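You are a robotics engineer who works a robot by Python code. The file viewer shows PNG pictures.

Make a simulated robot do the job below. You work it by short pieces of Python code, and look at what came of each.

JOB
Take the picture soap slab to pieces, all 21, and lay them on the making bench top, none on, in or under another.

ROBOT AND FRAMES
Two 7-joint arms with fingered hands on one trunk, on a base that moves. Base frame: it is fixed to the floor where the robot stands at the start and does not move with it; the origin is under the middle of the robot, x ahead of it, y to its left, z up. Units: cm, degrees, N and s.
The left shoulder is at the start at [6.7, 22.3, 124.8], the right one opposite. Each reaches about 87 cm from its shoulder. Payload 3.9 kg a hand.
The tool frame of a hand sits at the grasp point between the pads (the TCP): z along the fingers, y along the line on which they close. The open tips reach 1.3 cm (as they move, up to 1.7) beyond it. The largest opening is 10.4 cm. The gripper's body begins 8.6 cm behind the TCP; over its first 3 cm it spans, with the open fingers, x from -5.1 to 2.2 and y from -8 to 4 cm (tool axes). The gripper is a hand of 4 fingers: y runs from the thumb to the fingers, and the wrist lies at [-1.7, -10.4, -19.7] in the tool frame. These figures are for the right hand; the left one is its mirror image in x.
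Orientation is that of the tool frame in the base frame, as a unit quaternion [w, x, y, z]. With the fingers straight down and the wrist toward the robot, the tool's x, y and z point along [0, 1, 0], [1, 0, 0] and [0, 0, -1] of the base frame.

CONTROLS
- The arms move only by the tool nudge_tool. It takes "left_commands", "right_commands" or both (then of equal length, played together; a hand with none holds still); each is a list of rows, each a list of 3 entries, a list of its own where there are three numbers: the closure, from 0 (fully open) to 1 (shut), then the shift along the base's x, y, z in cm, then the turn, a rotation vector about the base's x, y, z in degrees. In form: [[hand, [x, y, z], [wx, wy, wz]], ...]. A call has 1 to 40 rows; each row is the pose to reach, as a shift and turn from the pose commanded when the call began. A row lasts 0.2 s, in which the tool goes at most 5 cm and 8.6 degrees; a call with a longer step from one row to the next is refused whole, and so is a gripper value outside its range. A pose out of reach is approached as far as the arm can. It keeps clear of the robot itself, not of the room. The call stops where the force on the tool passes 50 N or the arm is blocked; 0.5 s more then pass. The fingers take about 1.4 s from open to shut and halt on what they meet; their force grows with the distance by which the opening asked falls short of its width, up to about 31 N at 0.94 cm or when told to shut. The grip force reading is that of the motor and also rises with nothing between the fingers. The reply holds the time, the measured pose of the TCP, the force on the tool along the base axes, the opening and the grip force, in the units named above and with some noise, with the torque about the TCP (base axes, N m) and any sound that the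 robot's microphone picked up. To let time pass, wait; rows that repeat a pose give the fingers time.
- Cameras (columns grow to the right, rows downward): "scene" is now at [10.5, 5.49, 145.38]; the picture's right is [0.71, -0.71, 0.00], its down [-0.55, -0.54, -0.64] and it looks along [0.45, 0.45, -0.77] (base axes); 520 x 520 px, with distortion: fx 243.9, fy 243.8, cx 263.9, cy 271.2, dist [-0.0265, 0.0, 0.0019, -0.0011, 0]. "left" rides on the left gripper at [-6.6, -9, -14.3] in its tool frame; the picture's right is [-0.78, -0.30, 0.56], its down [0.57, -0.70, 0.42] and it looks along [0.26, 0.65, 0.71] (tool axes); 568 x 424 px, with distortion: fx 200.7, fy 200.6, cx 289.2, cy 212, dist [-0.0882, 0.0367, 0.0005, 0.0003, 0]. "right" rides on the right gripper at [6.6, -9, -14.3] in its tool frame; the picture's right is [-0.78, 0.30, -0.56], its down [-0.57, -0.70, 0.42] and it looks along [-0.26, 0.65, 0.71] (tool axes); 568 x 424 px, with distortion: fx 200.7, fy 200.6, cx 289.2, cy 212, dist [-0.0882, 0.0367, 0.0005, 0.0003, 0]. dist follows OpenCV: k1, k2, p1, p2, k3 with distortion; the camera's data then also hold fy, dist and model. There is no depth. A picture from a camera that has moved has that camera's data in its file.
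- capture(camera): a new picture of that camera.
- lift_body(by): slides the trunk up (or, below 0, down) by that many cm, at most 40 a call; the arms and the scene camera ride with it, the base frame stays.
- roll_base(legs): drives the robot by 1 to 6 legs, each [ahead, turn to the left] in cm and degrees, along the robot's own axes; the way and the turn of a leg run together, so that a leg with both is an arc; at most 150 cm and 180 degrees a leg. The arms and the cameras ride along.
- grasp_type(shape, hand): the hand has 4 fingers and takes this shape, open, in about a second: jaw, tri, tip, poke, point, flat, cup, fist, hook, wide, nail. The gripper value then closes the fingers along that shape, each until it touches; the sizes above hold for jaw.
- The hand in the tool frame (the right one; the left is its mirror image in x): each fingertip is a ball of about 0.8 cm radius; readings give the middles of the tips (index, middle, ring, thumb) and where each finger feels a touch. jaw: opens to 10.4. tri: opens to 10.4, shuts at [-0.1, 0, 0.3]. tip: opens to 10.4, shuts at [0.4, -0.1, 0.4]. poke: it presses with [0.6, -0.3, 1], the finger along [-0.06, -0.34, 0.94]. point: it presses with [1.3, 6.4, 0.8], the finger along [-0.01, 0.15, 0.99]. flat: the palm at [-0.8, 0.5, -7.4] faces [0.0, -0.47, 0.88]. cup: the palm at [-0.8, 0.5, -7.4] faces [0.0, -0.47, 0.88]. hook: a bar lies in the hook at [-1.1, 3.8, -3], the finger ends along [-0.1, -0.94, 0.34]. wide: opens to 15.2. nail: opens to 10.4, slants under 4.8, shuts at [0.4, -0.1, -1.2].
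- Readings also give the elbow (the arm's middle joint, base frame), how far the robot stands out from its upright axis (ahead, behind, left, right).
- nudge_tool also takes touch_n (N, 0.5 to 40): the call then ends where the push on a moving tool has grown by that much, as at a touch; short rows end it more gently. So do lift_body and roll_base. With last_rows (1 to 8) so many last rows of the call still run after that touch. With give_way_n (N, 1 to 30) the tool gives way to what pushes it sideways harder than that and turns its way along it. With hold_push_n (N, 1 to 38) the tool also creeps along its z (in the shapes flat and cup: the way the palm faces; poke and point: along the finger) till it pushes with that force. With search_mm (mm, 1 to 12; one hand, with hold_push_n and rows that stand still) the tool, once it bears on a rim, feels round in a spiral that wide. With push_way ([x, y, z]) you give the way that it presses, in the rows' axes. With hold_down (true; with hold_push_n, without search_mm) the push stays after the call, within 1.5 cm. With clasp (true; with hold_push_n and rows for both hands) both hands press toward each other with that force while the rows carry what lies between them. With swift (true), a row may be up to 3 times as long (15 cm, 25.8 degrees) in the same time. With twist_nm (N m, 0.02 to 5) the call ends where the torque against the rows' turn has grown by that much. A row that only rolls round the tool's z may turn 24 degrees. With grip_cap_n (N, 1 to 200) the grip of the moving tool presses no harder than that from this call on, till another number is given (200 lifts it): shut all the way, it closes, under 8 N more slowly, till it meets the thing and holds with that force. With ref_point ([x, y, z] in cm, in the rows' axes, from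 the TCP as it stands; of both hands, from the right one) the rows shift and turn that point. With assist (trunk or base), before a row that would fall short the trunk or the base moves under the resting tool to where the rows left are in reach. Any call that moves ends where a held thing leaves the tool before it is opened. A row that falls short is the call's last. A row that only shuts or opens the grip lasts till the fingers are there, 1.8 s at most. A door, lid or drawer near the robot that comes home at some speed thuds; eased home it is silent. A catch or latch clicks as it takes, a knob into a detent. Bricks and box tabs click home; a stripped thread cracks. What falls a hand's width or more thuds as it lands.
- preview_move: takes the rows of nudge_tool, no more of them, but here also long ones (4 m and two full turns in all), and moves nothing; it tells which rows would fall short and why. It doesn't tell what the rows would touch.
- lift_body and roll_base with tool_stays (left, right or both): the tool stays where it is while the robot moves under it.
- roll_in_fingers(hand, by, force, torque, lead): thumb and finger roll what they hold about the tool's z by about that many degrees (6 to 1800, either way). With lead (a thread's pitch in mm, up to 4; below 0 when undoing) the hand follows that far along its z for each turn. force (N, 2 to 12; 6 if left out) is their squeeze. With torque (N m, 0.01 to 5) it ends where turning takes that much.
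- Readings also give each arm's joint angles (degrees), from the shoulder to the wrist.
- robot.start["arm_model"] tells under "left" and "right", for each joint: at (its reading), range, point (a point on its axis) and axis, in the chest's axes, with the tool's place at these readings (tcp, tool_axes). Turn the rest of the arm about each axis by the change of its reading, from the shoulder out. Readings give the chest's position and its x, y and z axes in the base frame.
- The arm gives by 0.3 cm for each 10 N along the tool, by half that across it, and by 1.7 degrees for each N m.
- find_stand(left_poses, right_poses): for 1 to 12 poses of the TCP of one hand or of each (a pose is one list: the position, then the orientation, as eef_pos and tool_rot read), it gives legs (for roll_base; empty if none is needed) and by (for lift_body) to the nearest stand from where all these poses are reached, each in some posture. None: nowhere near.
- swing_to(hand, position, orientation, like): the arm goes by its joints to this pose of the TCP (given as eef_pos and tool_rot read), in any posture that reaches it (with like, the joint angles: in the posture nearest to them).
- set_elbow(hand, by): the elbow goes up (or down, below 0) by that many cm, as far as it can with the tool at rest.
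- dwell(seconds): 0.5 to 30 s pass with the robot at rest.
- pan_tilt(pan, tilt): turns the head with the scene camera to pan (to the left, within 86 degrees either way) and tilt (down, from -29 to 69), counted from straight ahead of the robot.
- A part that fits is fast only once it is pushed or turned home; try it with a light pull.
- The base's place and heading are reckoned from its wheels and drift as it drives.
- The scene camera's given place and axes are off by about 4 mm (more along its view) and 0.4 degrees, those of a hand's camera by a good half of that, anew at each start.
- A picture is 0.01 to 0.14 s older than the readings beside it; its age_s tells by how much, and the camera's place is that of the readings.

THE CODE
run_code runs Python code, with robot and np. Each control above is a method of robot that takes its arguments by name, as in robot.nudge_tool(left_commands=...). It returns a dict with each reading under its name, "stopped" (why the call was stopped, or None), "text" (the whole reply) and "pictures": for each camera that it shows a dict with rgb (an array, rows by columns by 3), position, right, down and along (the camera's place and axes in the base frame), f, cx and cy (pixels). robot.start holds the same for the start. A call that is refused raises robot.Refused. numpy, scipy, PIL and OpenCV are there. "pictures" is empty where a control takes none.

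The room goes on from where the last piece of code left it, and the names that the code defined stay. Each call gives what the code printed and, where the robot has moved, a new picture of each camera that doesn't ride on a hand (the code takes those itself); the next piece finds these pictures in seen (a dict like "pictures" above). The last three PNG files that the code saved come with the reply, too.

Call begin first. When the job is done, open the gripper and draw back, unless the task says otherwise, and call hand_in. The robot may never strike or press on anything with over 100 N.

Request:
begin()

```text
The code runs in /workdir/runs/start0.
t: 0.0
left_eef_pos: [40.65, 44.92, 116.41]
left_tool_rot: [0.0, 0.707, 0.708, -0.001]
left_ft_force: [0.5, 0.2, -0.5]
left_ft_torque: [0.02, -0.02, 0.0]
left_grip_width: 10.37
left_grip_force: 0.0
left_shape: jaw
left_fingertips: [[-1.28, 5.93, 0.35], [1.12, 6.01, 0.41], [3.49, 5.99, -0.04], [-0.02, -6.02, 0.03]]
left_joint angles: [-9.8, 58.0, 44.8, 133.8, 72.0, -99.8, 17.0]
left_elbow: [5.02, 48.07, 111.23]
right_eef_pos: [60.24, 6.76, 112.5]
right_tool_rot: [-0.001, 0.708, 0.707, 0.0]
right_ft_force: [0.0, 0.5, 0.4]
right_ft_torque: [0.0, -0.01, -0.02]
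right_grip_width: 10.36
right_grip_force: 0.1
right_shape: jaw
right_fingertips: [[1.22, 5.92, 0.3], [-1.05, 5.91, 0.39], [-3.51, 5.88, 0.06], [-0.01, -5.94, 0.05]]
right_joint angles: [93.2, 35.1, -68.9, 80.5, -116.3, 80.9, -114.3]
right_elbow: [37.4, -26.76, 131.46]
trunk travel left (down, up): [-70.0, 24.0]
robot x, y, heading: [0.18, -0.31, -0.0]
stands out: [68.0, 23.5, 55.1, 33.4]
chest position: [0.07, 0.07, 124.71]
chest axes: [[1.0, 0.0, -0.0002], [0.0, 1.0, -0.0002], [0.0002, 0.0002, 1.0]]
head pan, tilt: [44.9, 50.5]
at 0 s; pictures: scene
```

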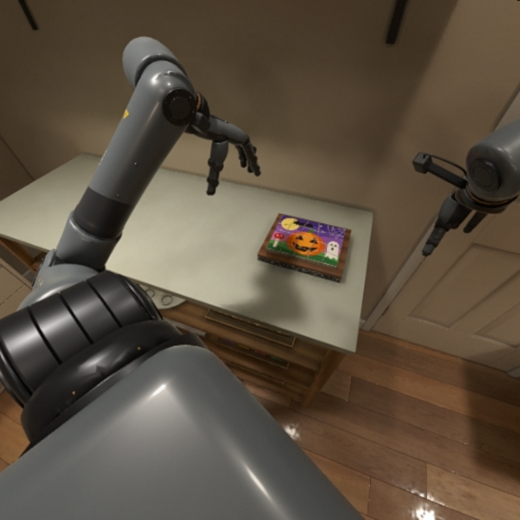

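```python
import json, time, cv2
from PIL import Image
print(robot.start.keys())
for k,v in robot.start.items():
    if k not in ('pictures','text'): print(k, v)
p=robot.start['pictures']['scene']
print({k:v for k,v in p.items() if k!='rgb'})
def save(pic,name,scale=2,crop=None):
    a=pic['rgb'] if isinstance(pic,dict) else pic
    if crop: a=a[crop[1]:crop[3],crop[0]:crop[2]]
    a=cv2.resize(np.ascontiguousarray(a),None,fx=scale,fy=scale,interpolation=cv2.INTER_CUBIC)
    Image.fromarray(a).save(name)
save(p,'s.png',6,(230,190,390,310))
L=robot.capture(camera='left'); R=robot.capture(camera='right')
print(L.keys())
save(L['pictures']['left'],'l.png'); save(R['pictures']['right'],'r.png')
```

```text
dict_keys(['stopped', 'text', 't', 'left_eef_pos', 'left_tool_rot', 'left_ft_force', 'left_ft_torque', 'left_grip_width', 'left_grip_force', 'left_shape', 'left_fingertips', 'left_joint angles', 'left_elbow', 'right_eef_pos', 'right_tool_rot', 'right_ft_force', 'right_ft_torque', 'right_grip_width', 'right_grip_force', 'right_shape', 'right_fingertips', 'right_joint angles', 'right_elbow', 'trunk travel left (down, up)', 'robot x, y, heading', 'stands out', 'chest position', 'chest axes', 'head pan, tilt', 'pictures', 'arm_model'])
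stopped None
t 0.0
left_eef_pos [40.65, 44.92, 116.41]
left_tool_rot [0.0, 0.707, 0.708, -0.001]
left_ft_force [0.5, 0.2, -0.5]
left_ft_torque [0.02, -0.02, 0.0]
left_grip_width 10.37
left_grip_force 0.0
left_shape jaw
left_fingertips [[-1.28, 5.93, 0.35], [1.12, 6.01, 0.41], [3.49, 5.99, -0.04], [-0.02, -6.02, 0.03]]
left_joint angles [-9.8, 58.0, 44.8, 133.8, 72.0, -99.8, 17.0]
left_elbow [5.02, 48.07, 111.23]
right_eef_pos [60.24, 6.76, 112.5]
right_tool_rot [-0.001, 0.708, 0.707, 0.0]
right_ft_force [0.0, 0.5, 0.4]
right_ft_torque [0.0, -0.01, -0.02]
right_grip_width 10.36
right_grip_force 0.1
right_shape jaw
right_fingertips [[1.22, 5.92, 0.3], [-1.05, 5.91, 0.39], [-3.51, 5.88, 0.06], [-0.01, -5.94, 0.05]]
right_joint angles [93.2, 35.1, -68.9, 80.5, -116.3, 80.9, -114.3]
right_elbow [37.4, -26.76, 131.46]
trunk travel left (down, up) [-70.0, 24.0]
robot x, y, heading [0.18, -0.31, -0.0]
stands out [68.0, 23.5, 55.1, 33.4]
chest position [0.07, 0.07, 124.71]
chest axes [[1.0, 0.0, -0.0002], [0.0, 1.0, -0.0002], [0.0002, 0.0002, 1.0]]
head pan, tilt [44.9, 50.5]
arm_model {'left': {'at': [-9.77, 57.96, 44.83, 133.8, 72.04, -99.84, 16.95], 'range': [[-66.0, 170.0], [-23.0, 147.0], [-147.0, 147.0], [2.0, 144.0], [-164.0, 164.0], [-115.0, 115.0], [-172.0, 172.0]], 'point': [[6.98, 15.33, 0.01], [6.63, 22.28, 0.04], [5.52, 29.6, -4.47], [5.23, 47.92, -13.57], [13.64, 47.45, -6.03], [30.14, 46.68, 11.35], [33.45, 46.68, 6.96]], 'axis': [[0.0, -0.9553, -0.2957], [0.9855, 0.0502, -0.162], [0.1285, -0.8445, 0.5199], [0.6163, -0.3427, -0.709], [-0.6497, 0.2875, -0.7037], [-0.2333, -0.9565, -0.1754], [-0.6019, 0.0004, 0.7986]], 'slides': [False, False, False, False, False, False, False], 'tcp': [40.58, 44.99, -8.3], 'tool_axes': [[0.0005, 1.0, -0.0001], [1.0, -0.0005, 0.0001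], [0.0001, -0.0001, -1.0]]}, 'right': {'at': [93.25, 35.09, -68.9, 80.48, -116.32, 80.92, -114.31], 'range': [[-66.0, 170.0], [-23.0, 147.0], [-147.0, 147.0], [2.0, 144.0], [-164.0, 164.0], [-115.0, 115.0], [-172.0, 172.0]], 'point': [[6.98, -15.37, 0.01], [9.03, -21.68, 2.08], [17.27, -24.09, 3.31], [37.29, -26.86, 6.49], [44.53, -18.33, 8.15], [49.77, 5.06, 7.54], [53.08, 5.06, 3.15]], 'axis': [[0.0, -0.9554, 0.2954], [0.0568, -0.2949, -0.9538], [0.95, -0.2778, 0.1424], [-0.1635, -0.0541, 0.9851], [0.4194, 0.9, 0.119], [-0.7279, 0.4117, -0.5484], [0.6019, 0.0004, -0.7986]], 'slides': [False, False, False, False, False, False, False], 'tcp': [60.21, 6.75, -12.12], 'tool_axes': [[-0.0002, 1.0, 0.0004], [1.0, 0.0002, 0.0001], [0.0001, 0.0004, -1.0]]}}
{'position': array([ 10.5 ,   5.49, 145.38]), 'right': array([ 0.7062, -0.708 ,  0.    ]), 'down': array([-0.5462, -0.5449, -0.6362]), 'along': array([ 0.4504,  0.4493, -0.7715]), 'f': 243.9, 'cx': 263.9, 'cy': 271.2, 'fy': 243.8, 'dist': array([-0.0265,  0.    ,  0.0019, -0.0011,  0.    ]), 'model': 'radial', 'age_s': 0.046}
dict_keys(['stopped', 'text', 'taken', 'pictures'])
at 0 s; pictures: s.png, l.png, r.png
```

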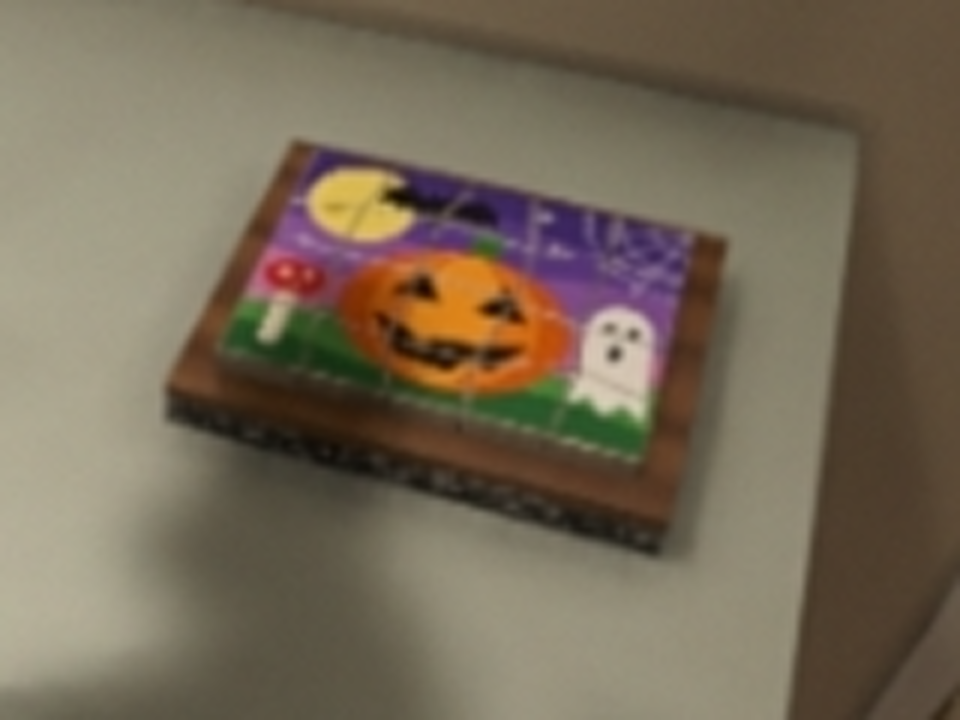

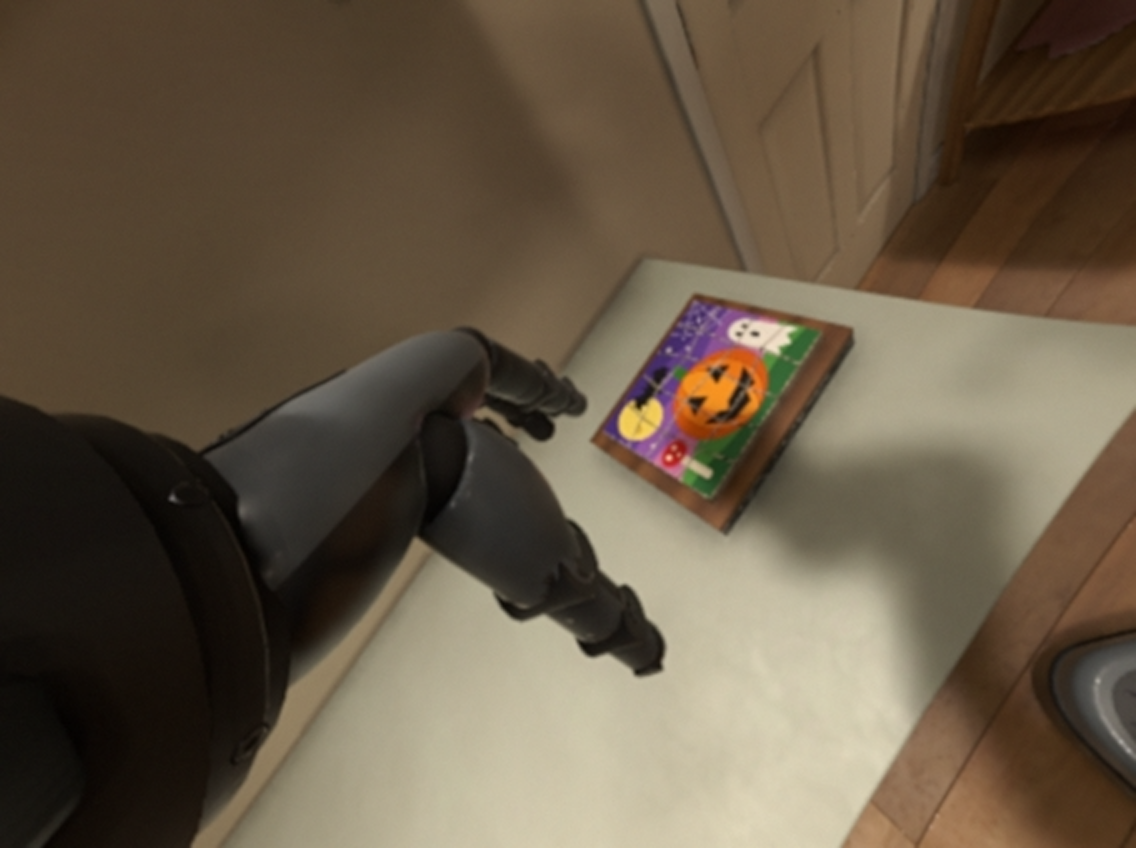

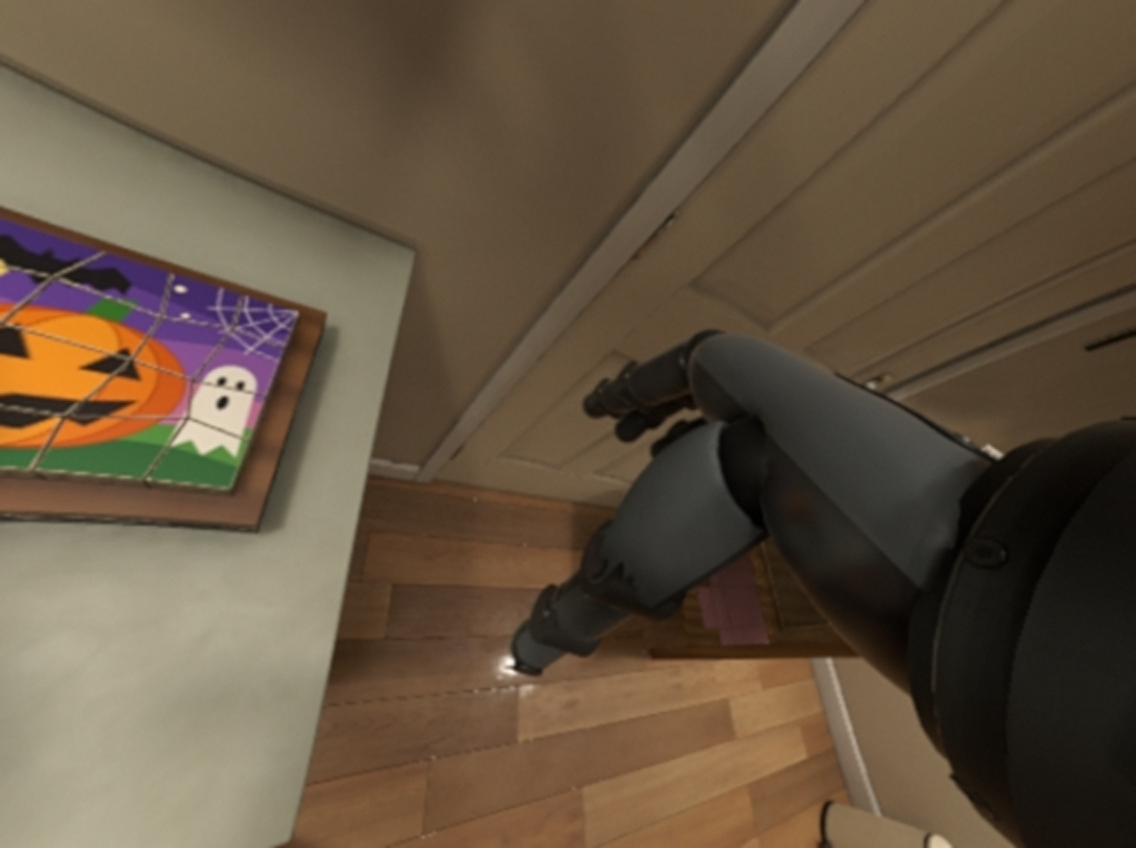

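```python
from scipy.spatial.transform import Rotation as Rot
def Kof(p): return np.array([[p['f'],0,p['cx']],[0,p.get('fy',p['f']),p['cy']],[0,0,1.]])
def Rof(p): return np.array([p['right'],p['down'],p['along']])
def ray(p,uv):
    n=cv2.undistortPointsIter(np.array([[uv]],float),Kof(p),np.array(p['dist']),None,None,(3,100,1e-9))[0,0]
    d=Rof(p).T@np.array([n[0],n[1],1.]); return np.array(p['position']),d/np.linalg.norm(d)
def onz(p,uv,z):
    o,d=ray(p,uv); return o+d*(z-o[2])/d[2]
def proj(p,P):
    P=np.atleast_2d(np.array(P,float)); c=(P-p['position'])@Rof(p).T
    x=c[:,0]/c[:,2]; y=c[:,1]/c[:,2]; k1,k2,p1,p2,k3=p['dist']; r2=x*x+y*y
    rad=1+k1*r2+k2*r2*r2+k3*r2**3
    xd=x*rad+2*p1*x*y+p2*(r2+2*x*x); yd=y*rad+p1*(r2+2*y*y)+2*p2*x*y
    uv=np.stack([p['f']*xd+p['cx'],p.get('fy',p['f'])*yd+p['cy']],1)
    uv[c[:,2]<=0.1]=-1e4
    return uv
def tri(obs):
    A=np.zeros((3,3));b=np.zeros(3);rs=[]
    for p,uv in obs:
        o,d=ray(p,uv); M=np.eye(3)-np.outer(d,d); A+=M; b+=M@o; rs.append((o,M))
    X=np.linalg.solve(A,b); return X,[round(float(np.linalg.norm(M@(X-o))),2) for o,M in rs]
S0=robot.start['pictures']['scene']; L0=L['pictures']['left']; R0=R['pictures']['right']
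def sc(u,v): return (230+(u+.5)/6-.5,190+(v+.5)/6-.5)
def h(u,v): return ((u+.5)/2-.5,(v+.5)/2-.5)
print('slab FR',tri([(S0,sc(641,461)),(L0,h(823,330)),(R0,h(233,488))]))
print('slab BR',tri([(S0,sc(695,230)),(R0,h(298,311))]))
print('slab FL',tri([(S0,sc(218,350)),(L0,h(710,497))]))
print('board FR',tri([(S0,sc(665,525)),(L0,h(852,328)),(R0,h(258,526))]))
print('board BR',tri([(S0,sc(728,238)),(L0,h(695,294)),(R0,h(326,313))]))
print('board FL',tri([(S0,sc(165,385)),(L0,h(724,531))]))
print('board BL',tri([(S0,sc(295,140)),(L0,h(591,440))]))
print('bench BR',tri([(S0,sc(858,132)),(L0,h(643,259)),(R0,h(415,250))]))
print('bench FR',tri([(S0,(355,351)),(R0,h(292,842))]))
```

```text
slab FR (array([58.51278952, 23.21777563, 90.69739678]), [0.33, 0.41, 0.18])
slab BR (array([73.34735043, 29.96454942, 92.63542144]), [0.25, 0.25])
slab FL (array([48.63759727, 42.85231163, 91.83657636]), [0.16, 0.16])
board FR (array([57.46055026, 20.52857425, 89.05886594]), [0.28, 0.22, 0.23])
board BR (array([77.05273814, 29.66899728, 89.39985527]), [0.68, 0.66, 0.18])
board FL (array([45.24572701, 43.41679682, 91.30188202]), [0.25, 0.25])
board BL (array([64.40355699, 52.22753035, 91.39530559]), [0.43, 0.43])
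bench BR (array([96.99310177, 30.95387017, 85.6846523 ]), [0.73, 0.61, 0.18])
bench FR (array([42.72841381,  5.66448686, 86.48557617]), [0.06, 0.06])
at 0 s; pictures: none, as the robot has not moved
```

```python
ims=[]
for pan,tilt in [(80,40),(25,20),(0,65),(-50,45)]:
    robot.pan_tilt(pan=pan,tilt=tilt)
    ims.append(robot.capture(camera='scene')['pictures']['scene']['rgb'])
save(np.vstack([np.hstack(ims[:2]),np.hstack(ims[2:])]),'a.png',1.3)
r=robot.pan_tilt(pan=25,tilt=45)
print(r['text'])
```

```text
t: 8.0
left_eef_pos: [40.65, 44.92, 116.42]
left_tool_rot: [0.0, 0.707, 0.708, -0.001]
left_ft_force: [0.1, 0.1, 0.9]
left_ft_torque: [0.0, 0.04, -0.01]
left_grip_width: 10.37
left_grip_force: 0.1
left_shape: jaw
left_fingertips: [[-1.28, 5.93, 0.35], [1.12, 6.01, 0.41], [3.49, 5.99, -0.04], [-0.02, -6.02, 0.03]]
left_joint angles: [-9.8, 58.0, 44.8, 133.8, 72.0, -99.8, 17.0]
left_elbow: [5.02, 48.07, 111.23]
right_eef_pos: [60.24, 6.76, 112.5]
right_tool_rot: [-0.001, 0.708, 0.707, 0.0]
right_ft_force: [0.0, 0.4, -0.4]
right_ft_torque: [-0.01, 0.02, 0.02]
right_grip_width: 10.36
right_grip_force: 0.1
right_shape: jaw
right_fingertips: [[1.22, 5.92, 0.3], [-1.05, 5.91, 0.39], [-3.51, 5.88, 0.06], [-0.01, -5.94, 0.05]]
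right_joint angles: [93.2, 35.1, -68.9, 80.5, -116.3, 80.9, -114.3]
right_elbow: [37.4, -26.76, 131.46]
trunk travel left (down, up): [-70.0, 24.0]
robot x, y, heading: [0.18, -0.31, -0.0]
stands out: [68.0, 23.5, 55.1, 33.4]
chest position: [0.07, 0.07, 124.71]
chest axes: [[1.0, 0.0, -0.0002], [0.0, 1.0, -0.0002], [0.0002, 0.0002, 1.0]]
head pan, tilt: [24.9, 45.0]
at 8 s; pictures: scene, a.png
```

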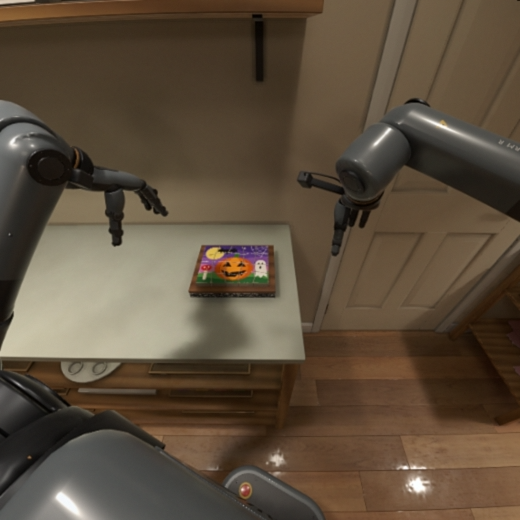

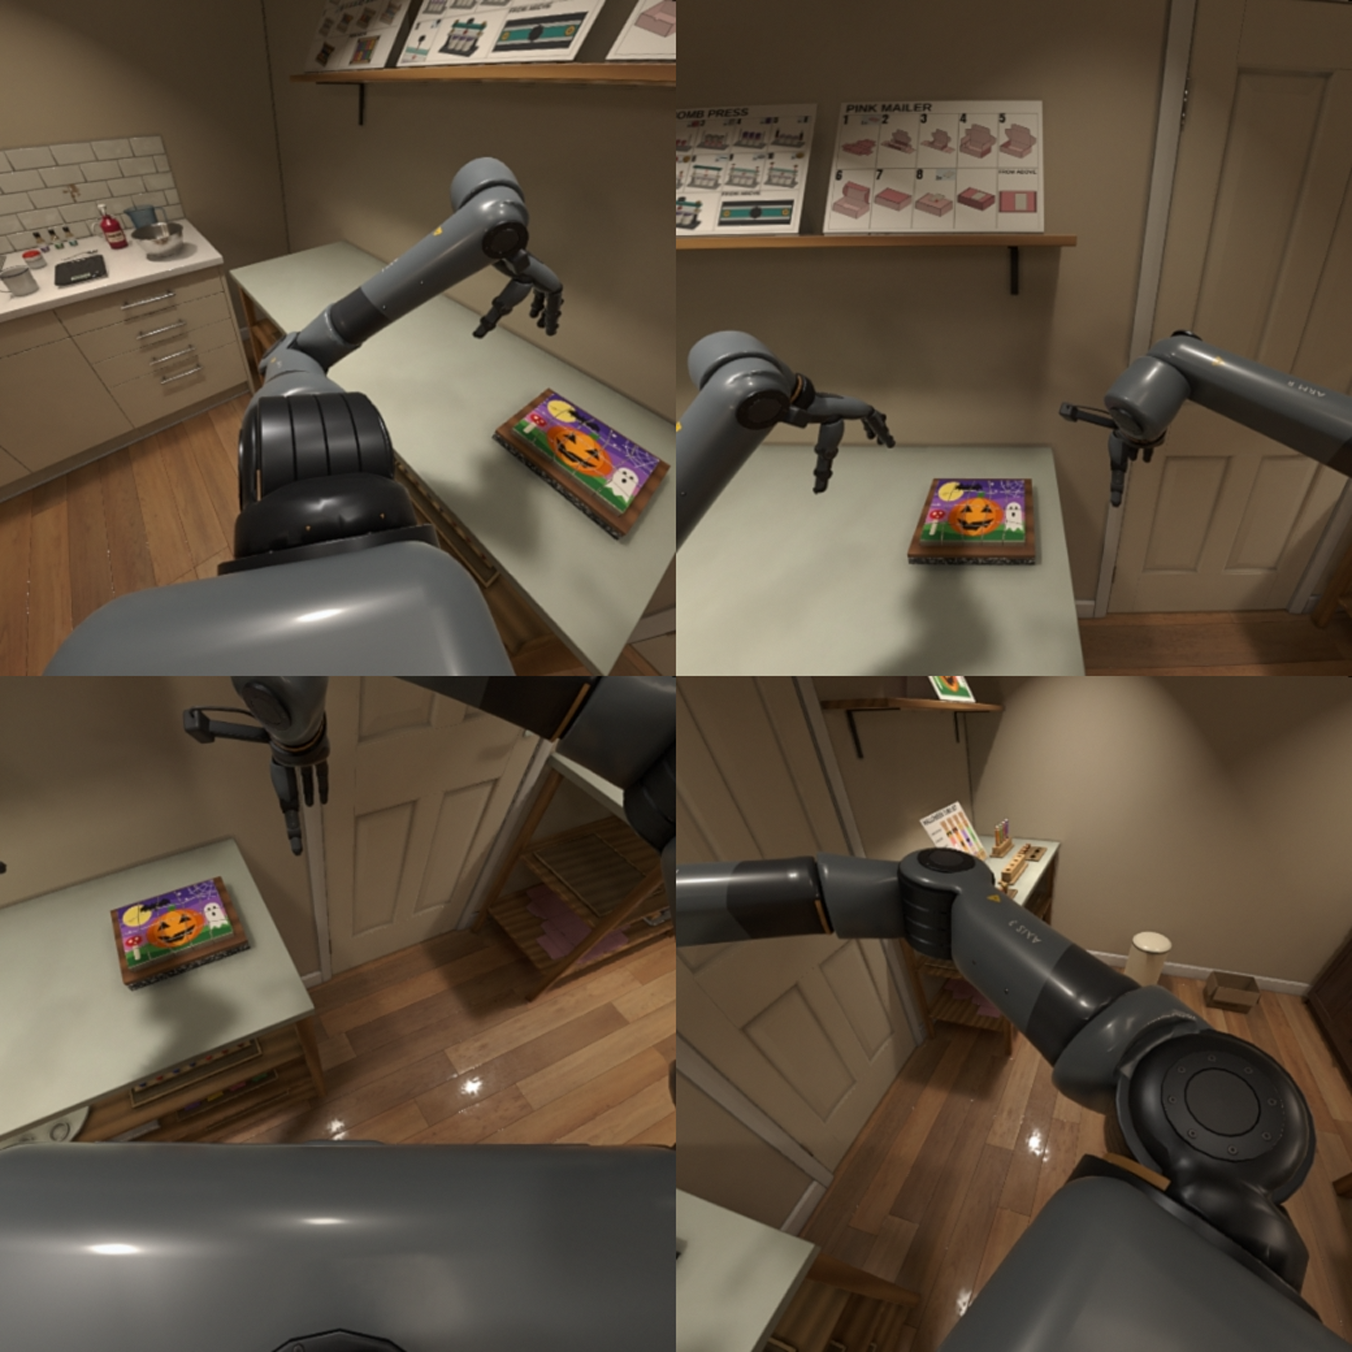

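```python
r=robot.roll_base(legs=[[0,25]])
print(r['text'])
r=robot.pan_tilt(pan=5,tilt=45)
```

```text
t: 10.2
left_eef_pos: [17.12, 58.25, 116.45]
left_tool_rot: [0.001, 0.533, 0.846, 0.0]
left_ft_force: [0.7, 0.4, -1.1]
left_ft_torque: [-0.03, -0.02, -0.02]
left_grip_width: 10.37
left_grip_force: 0.1
left_shape: jaw
left_fingertips: [[-1.28, 5.93, 0.35], [1.12, 6.01, 0.41], [3.49, 5.99, -0.04], [-0.02, -6.02, 0.03]]
left_joint angles: [-9.7, 58.0, 44.8, 133.7, 72.1, -99.9, 17.0]
left_elbow: [-15.91, 45.45, 111.07]
right_eef_pos: [51.32, 32.17, 112.59]
right_tool_rot: [0.0, 0.532, 0.846, -0.001]
right_ft_force: [-0.1, -0.4, -0.1]
right_ft_torque: [-0.01, 0.02, -0.02]
right_grip_width: 10.36
right_grip_force: 0.1
right_shape: jaw
right_fingertips: [[1.22, 5.92, 0.3], [-1.05, 5.91, 0.39], [-3.54, 5.97, 0.04], [-0.01, -5.94, 0.05]]
right_joint angles: [93.3, 35.1, -68.9, 80.5, -116.3, 80.9, -114.3]
right_elbow: [45.22, -8.11, 131.33]
trunk travel left (down, up): [-70.0, 24.0]
robot x, y, heading: [-0.35, 0.01, 25.5]
stands out: [67.9, 24.2, 55.2, 33.3]
chest position: [-0.06, 0.08, 124.69]
chest axes: [[0.9017, 0.4324, 0.0001], [-0.4324, 0.9017, -0.0007], [-0.0004, 0.0006, 1.0]]
head pan, tilt: [24.9, 45.0]
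at 11 s; pictures: scene
```

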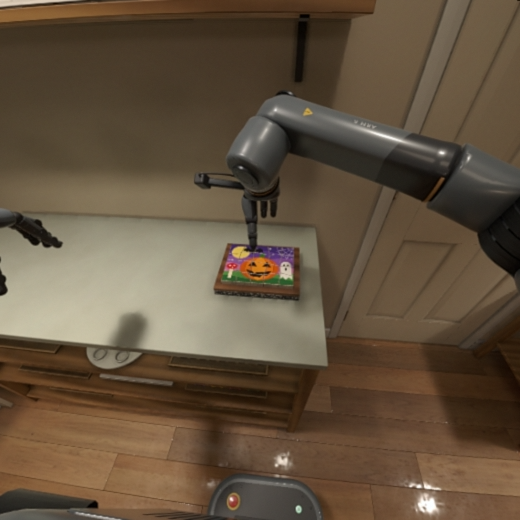

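```python
TH=25.0
RW=Rot.from_euler('z',TH,degrees=True).as_matrix()   # W -> base
def W2B(p): return np.array(p,float)@RW.T
def B2W(p): return np.array(p,float)@RW
def q2R(q): return Rot.from_quat([q[1],q[2],q[3],q[0]]).as_matrix()
def R2q(Rm):
    q=Rot.from_matrix(Rm).as_quat(); return [q[3],q[0],q[1],q[2]]
DOWN=np.array([[0,1,0],[1,0,0],[0,0,-1.]]).T
def Rz(a): return Rot.from_euler('z',a,degrees=True).as_matrix()
def Rx(a): return Rot.from_euler('x',a,degrees=True).as_matrix()
def Ry(a): return Rot.from_euler('y',a,degrees=True).as_matrix()
def ori(yaw=0,pitch=0,roll=0): return Rz(yaw)@DOWN@Rx(pitch)@Ry(roll)   # in W
ST={'r':r}
CL={'left':0.,'right':0.}
def upd(r):
    if 'right_eef_pos' in r: ST['r']=r
    return r
def pose(hand='right'):
    r=ST['r']; return B2W(r[hand+'_eef_pos']), RW.T@q2R(r[hand+'_tool_rot'])
def rows_to(hand,p=None,Rm=None,c=None,step=4.0,astep=7.0,start=None):
    p0,R0_=pose(hand) if start is None else start
    dp=np.zeros(3) if p is None else W2B(np.array(p,float)-p0)
    rv=np.zeros(3) if Rm is None else W2B(Rot.from_matrix(Rm@R0_.T).as_rotvec(degrees=True))
    n=int(max(1,np.ceil(np.linalg.norm(dp)/step),np.ceil(np.linalg.norm(rv)/astep)))
    c=CL[hand] if c is None else c
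    return [[float(c),(dp*i/n).tolist(),(rv*i/n).tolist()] for i in range(1,n+1)]
def brief(r,hand='right'):
    p,Rm=pose(hand)
    yaw=np.degrees(np.arctan2(Rm[1,1],Rm[0,1]))
    print(f"t{r['t']:.0f} {hand} p{np.round(p,2)} yaw{yaw:.1f} F{np.round(B2W(r[hand+'_ft_force']),1)} w{r[hand+'_grip_width']} g{r[hand+'_grip_force']}", ('STOP:'+str(r['stopped'])) if r['stopped'] else '', {k:v for k,v in r.items() if ('touch' in k or 'sound' in k or 'heard' in k or 'feel' in k)} or '')
def go(p=None,Rm=None,c=None,hand='right',step=4.0,astep=7.0,quiet=False,**kw):
    rows=rows_to(hand,p,Rm,c,step,astep)
    if c is not None: CL[hand]=c
    r=upd(robot.nudge_tool(**{hand+'_commands':rows},**kw))
    if not quiet or r['stopped']: brief(r,hand)
    return r
def prev(p,Rm,hand='right'):
    r=robot.preview_move(**{hand+'_commands':rows_to(hand,p,Rm)}); print(r['text']); return r
def cap(cam='right'):
    p=dict(robot.capture(camera=cam)['pictures'][cam])
    for k in ('position','right','down','along'): p[k]=B2W(p[k])
    return p
def ortho(p,z,u0,u1,v0,v1,s=30,grid=0):
    # image: up = +u, left = +v
    H=int((u1-u0)*s); Wd=int((v1-v0)*s)
    uu=u1-(np.arange(H)+.5)/s; vv=v1-(np.arange(Wd)+.5)/s
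    U,V=np.meshgrid(uu,vv,indexing='ij')
    uv=proj(p,np.stack([U.ravel(),V.ravel(),np.full(U.size,z)],1)).astype(np.float32).reshape(H,Wd,2)
    im=cv2.remap(p['rgb'],uv[...,0],uv[...,1],cv2.INTER_CUBIC)
    if grid: im=addgrid(im,u0,u1,v0,v1,s,grid)
    return im
def addgrid(im,u0,u1,v0,v1,s,grid):
    im=im.copy()
    for u in np.arange(np.ceil(u0/grid)*grid,u1,grid):
        y=int((u1-u)*s); cv2.line(im,(0,y),(12,y),(255,255,0),1); cv2.putText(im,f'{u:g}',(14,y+4),0,0.45,(255,255,0),1)
    for v in np.arange(np.ceil(v0/grid)*grid,v1,grid):
        x=int((v1-v)*s); cv2.line(im,(x,0),(x,12),(255,255,0),1); cv2.putText(im,f'{v:g}',(x-8,26),0,0.45,(255,255,0),1)
    return im
upd(robot.dwell(seconds=0.5)); brief(ST['r']); brief(ST['r'],'left')
A=cap()
prev([74,0,102],ori())
save(A,'r.png')
```

```text
t12 right p[ 60.13   7.45 112.58] yaw0.7 F[ 0.1 -0.5  0.2] w10.36 g0.1  
t12 left p[ 40.13  45.53 116.46] yaw0.6 F[-0.9 -0.8  0.4] w10.37 g0.1  
every row is in reach
right fingertips at the last pose, as now bent (base frame): [[71.9, 34.8, 101.7], [73.0, 32.8, 101.6], [74.0, 30.6, 102.0], [61.6, 28.7, 101.9]]
at 12 s; pictures: scene, r.png
```

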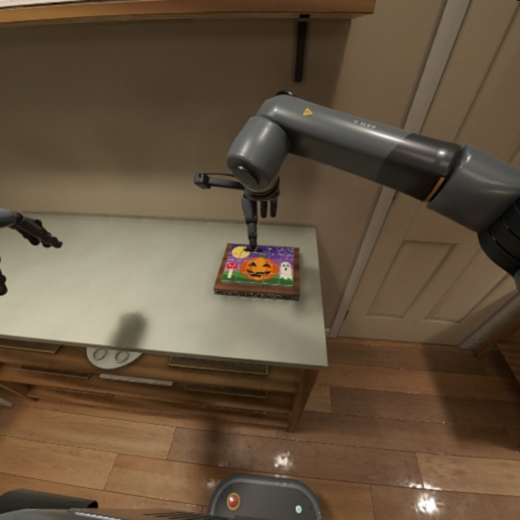

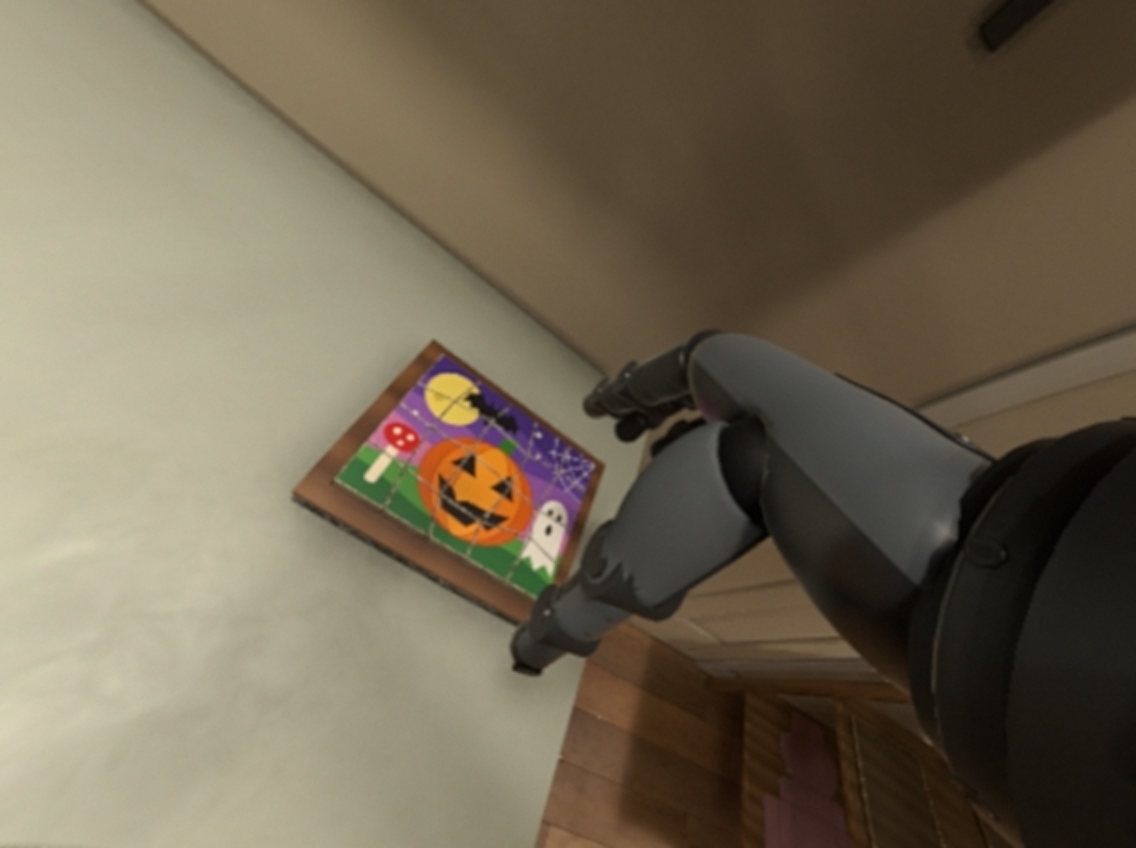

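```python
go([74,-3,101],ori())
B=cap()
save(B,'r.png')
Image.fromarray(ortho(B,91.8,57,85,-10,24,32,2)).save('o.png')
print(ST['r']['right_joint angles'])
```

```text
t14 right p[ 73.52  -2.86 100.85] yaw-0.3 F[-0.4  0.4  0.5] w10.36 g0.0  
[81.6, 32.8, -71.9, 54.1, -117.4, 59.3, -134.7]
at 14 s; pictures: scene, r.png, o.png
```

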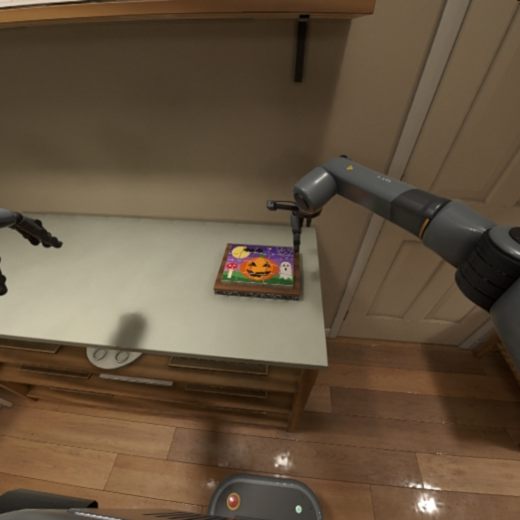

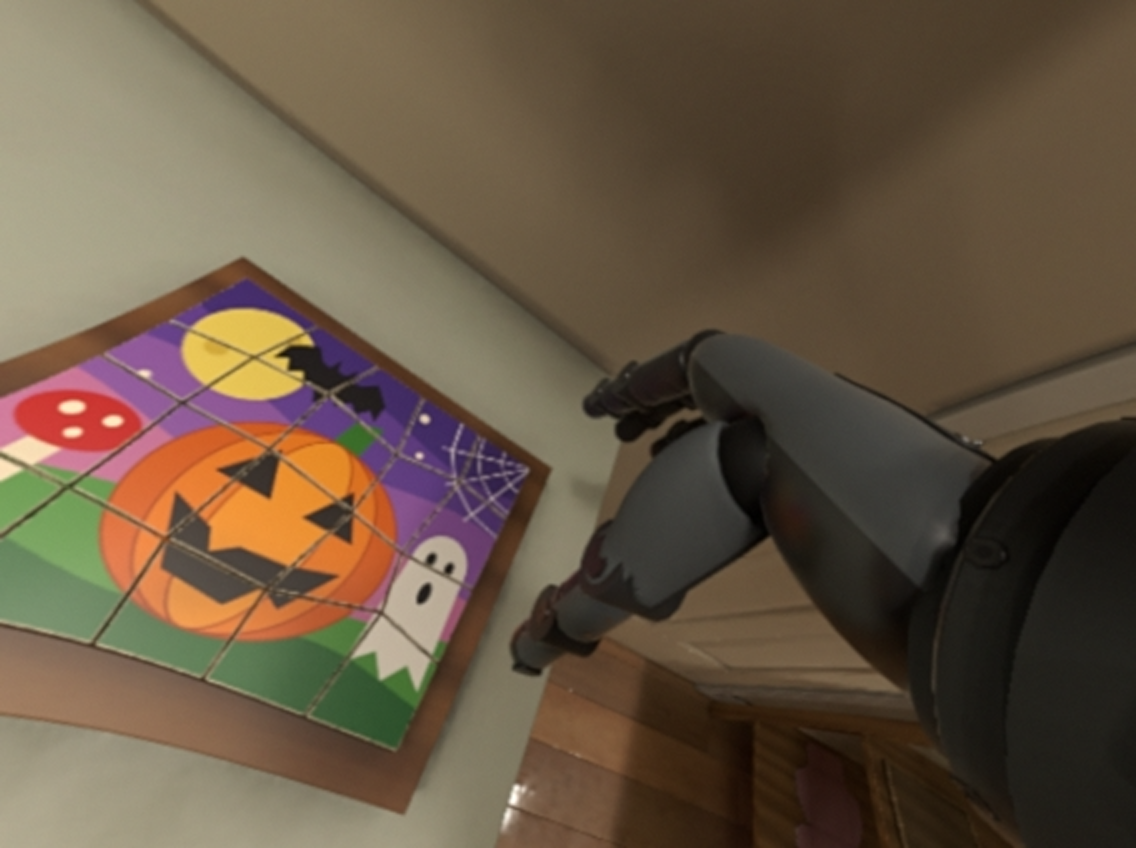

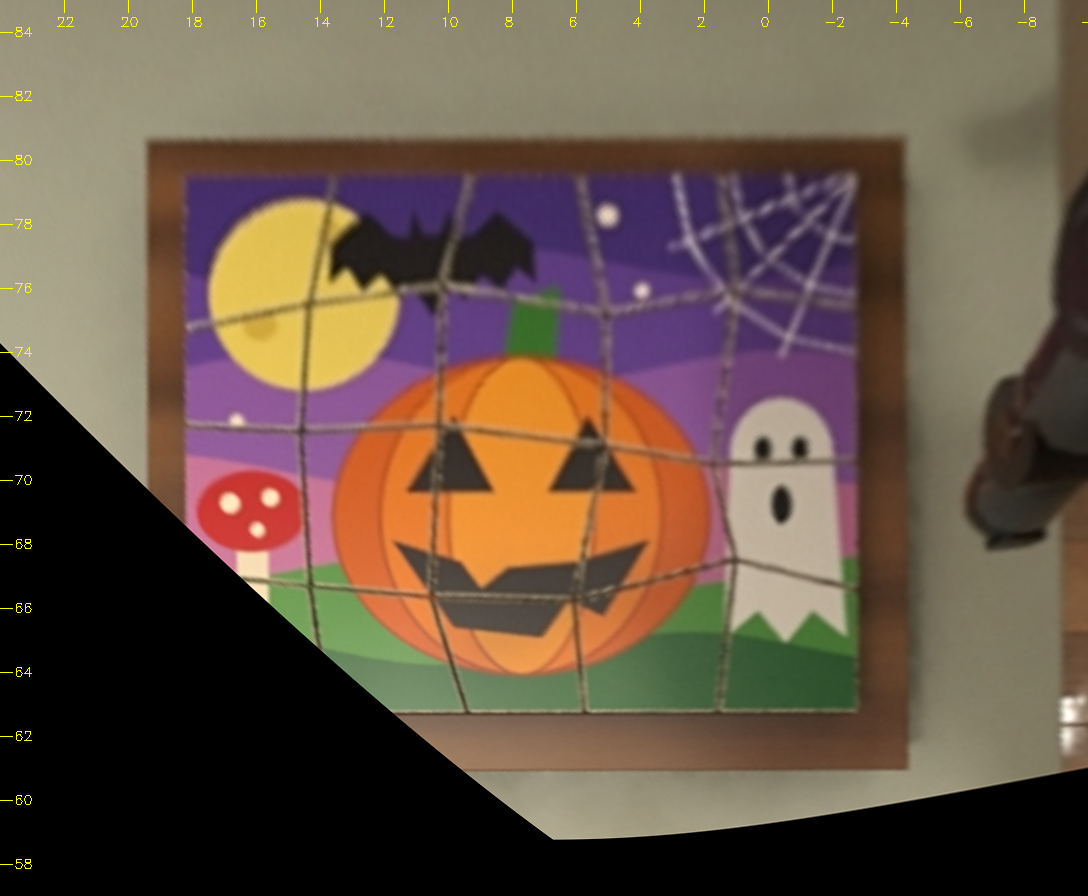

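```python
go([74,3,101],ori()); C=cap()
go([52,2,101],ori()); 
go([52,2,93],ori()); D=cap()
save(D,'r.png',4,(100,60,400,280))
save(C,'c.png',2)
```

```text
t15 right p[ 74.13   2.85 101.24] yaw0.3 F[-0.4 -0.   0.2] w10.36 g0.0  
t17 right p[ 52.13   2.16 100.78] yaw-0.5 F[-0.5 -1.   0.6] w10.36 g0.1  
t17 right p[51.91  1.96 92.89] yaw0.1 F[-0.2  0.6  0.3] w10.36 g0.1
at 17 s; pictures: scene, r.png, c.png
```

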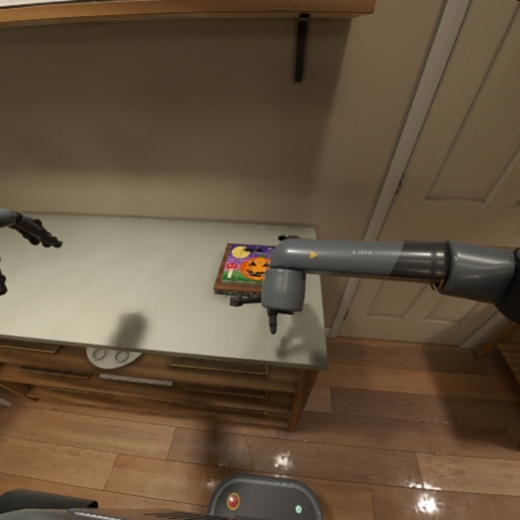

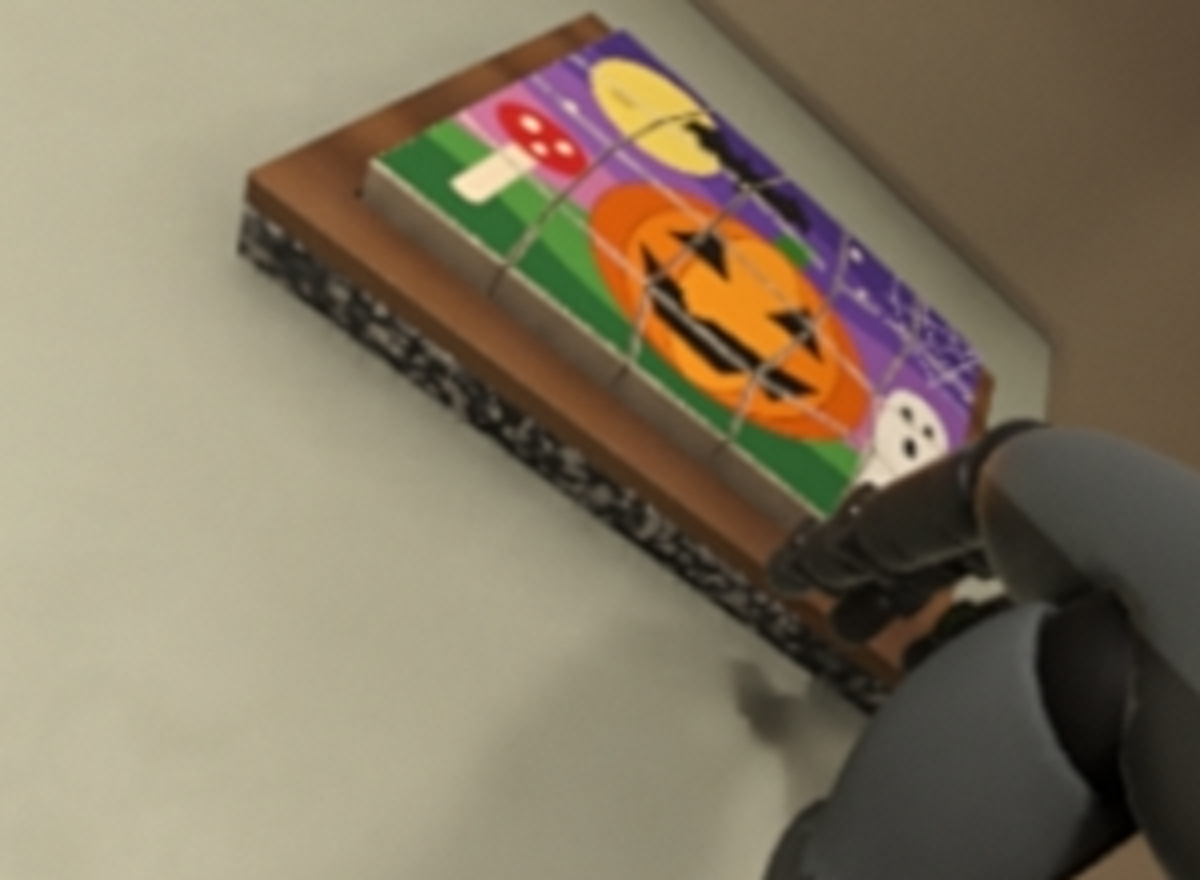

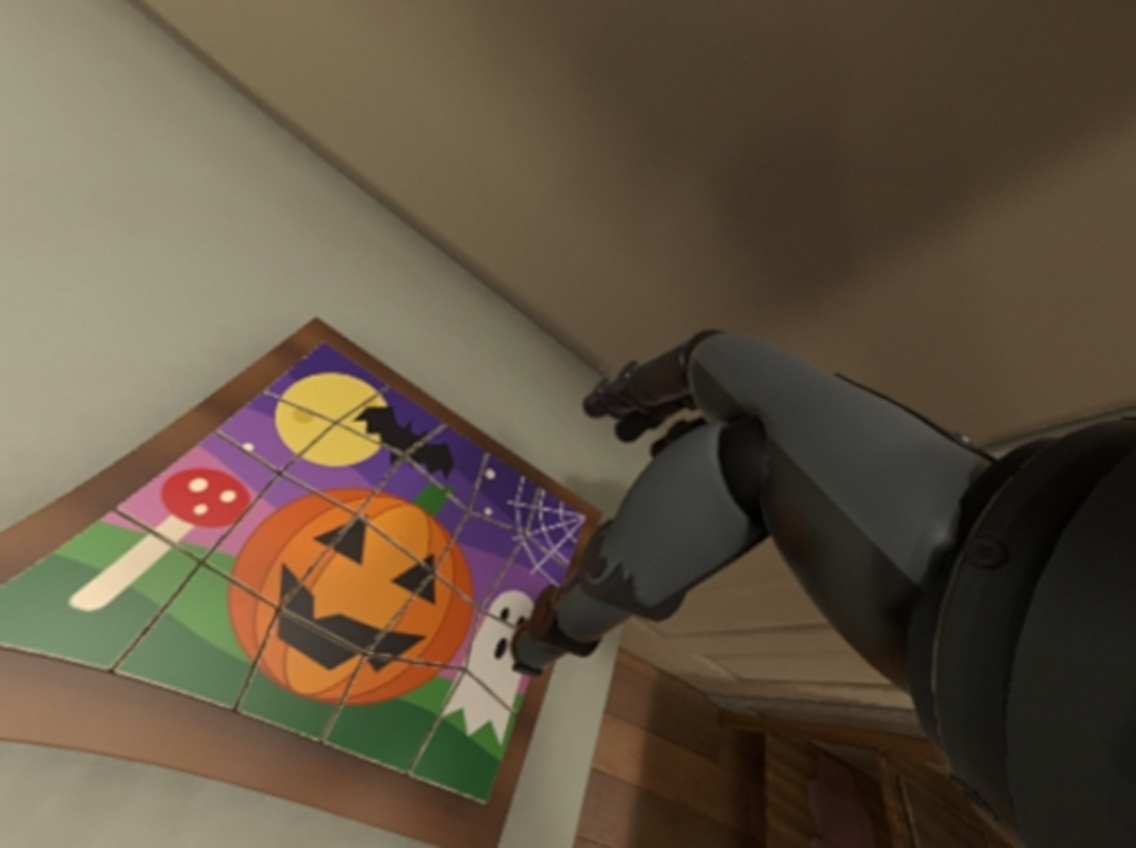

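```python
def d4(u,v): return (100+(u+.5)/4-.5,60+(v+.5)/4-.5)
print('slab BL',tri([(B,h(248,279)),(C,h(324,343)),(D,d4(622,30)),(A,h(443,356))]))
print('slab FL',tri([(D,d4(372,161)),(A,h(335,481))]))
print('board BL',tri([(B,h(243,257)),(C,h(316,318)),(D,d4(592,12)),(A,h(434,340))]))
print('board FL',tri([(D,d4(249,175)),(A,h(293,493))]))
print('front seam1',tri([(C,h(114,668)),(D,d4(503,272))]))
print('front seam2',tri([(B,h(97,642)),(C,h(237,708)),(D,d4(627,362))]))
print('front seam3',tri([(B,h(206,677)),(C,h(324,739)),(D,d4(729,441))]))
# vertical plane intersections in D
def onu(p,uv,u):
    o,d=ray(p,uv); return o+d*(u-o[0])/d[0]
for n,uv,u in [('tile top',(372,161),62.7),('tile bot',(362,195),62.7),('seam bot',(490,295),62.7),('board top',(249,175),60.7),('wood bot',(245,200),60.7),('base bot',(238,252),60.7)]:
    print(n,onu(D,d4(*uv),u))
Image.fromarray(ortho(C,91.5,57,85,-10,24,32,2)).save('o.png')
```

```text
slab BL (array([79.96927335, 18.67583633, 90.96001676]), [0.09, 0.03, 0.07, 0.09])
slab FL (array([62.37933775, 18.48866242, 91.27338223]), [0.0, 0.0])
board BL (array([81.94120149, 20.73341258, 89.80140004]), [0.06, 0.03, 0.04, 0.05])
board FL (array([60.25745693, 20.47097176, 90.0132241 ]), [0.01, 0.01])
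front seam1 (array([62.75892376, 14.13665505, 90.74345628]), [0.02, 0.02])
front seam2 (array([62.77540104,  9.60274659, 90.95796142]), [0.08, 0.01, 0.08])
front seam3 (array([62.80230338,  5.73902817, 91.03531949]), [0.04, 0.04, 0.01])
tile top [62.7        18.64901236 91.00884135]
tile bot [62.7        18.66685266 89.76582268]
seam bot [62.7        14.1532622  89.76000887]
board top [60.7        20.75264854 89.57916469]
wood bot [60.7        20.77141875 88.69146421]
base bot [60.7        20.77521406 86.70702264]
at 17 s; pictures: o.png
```

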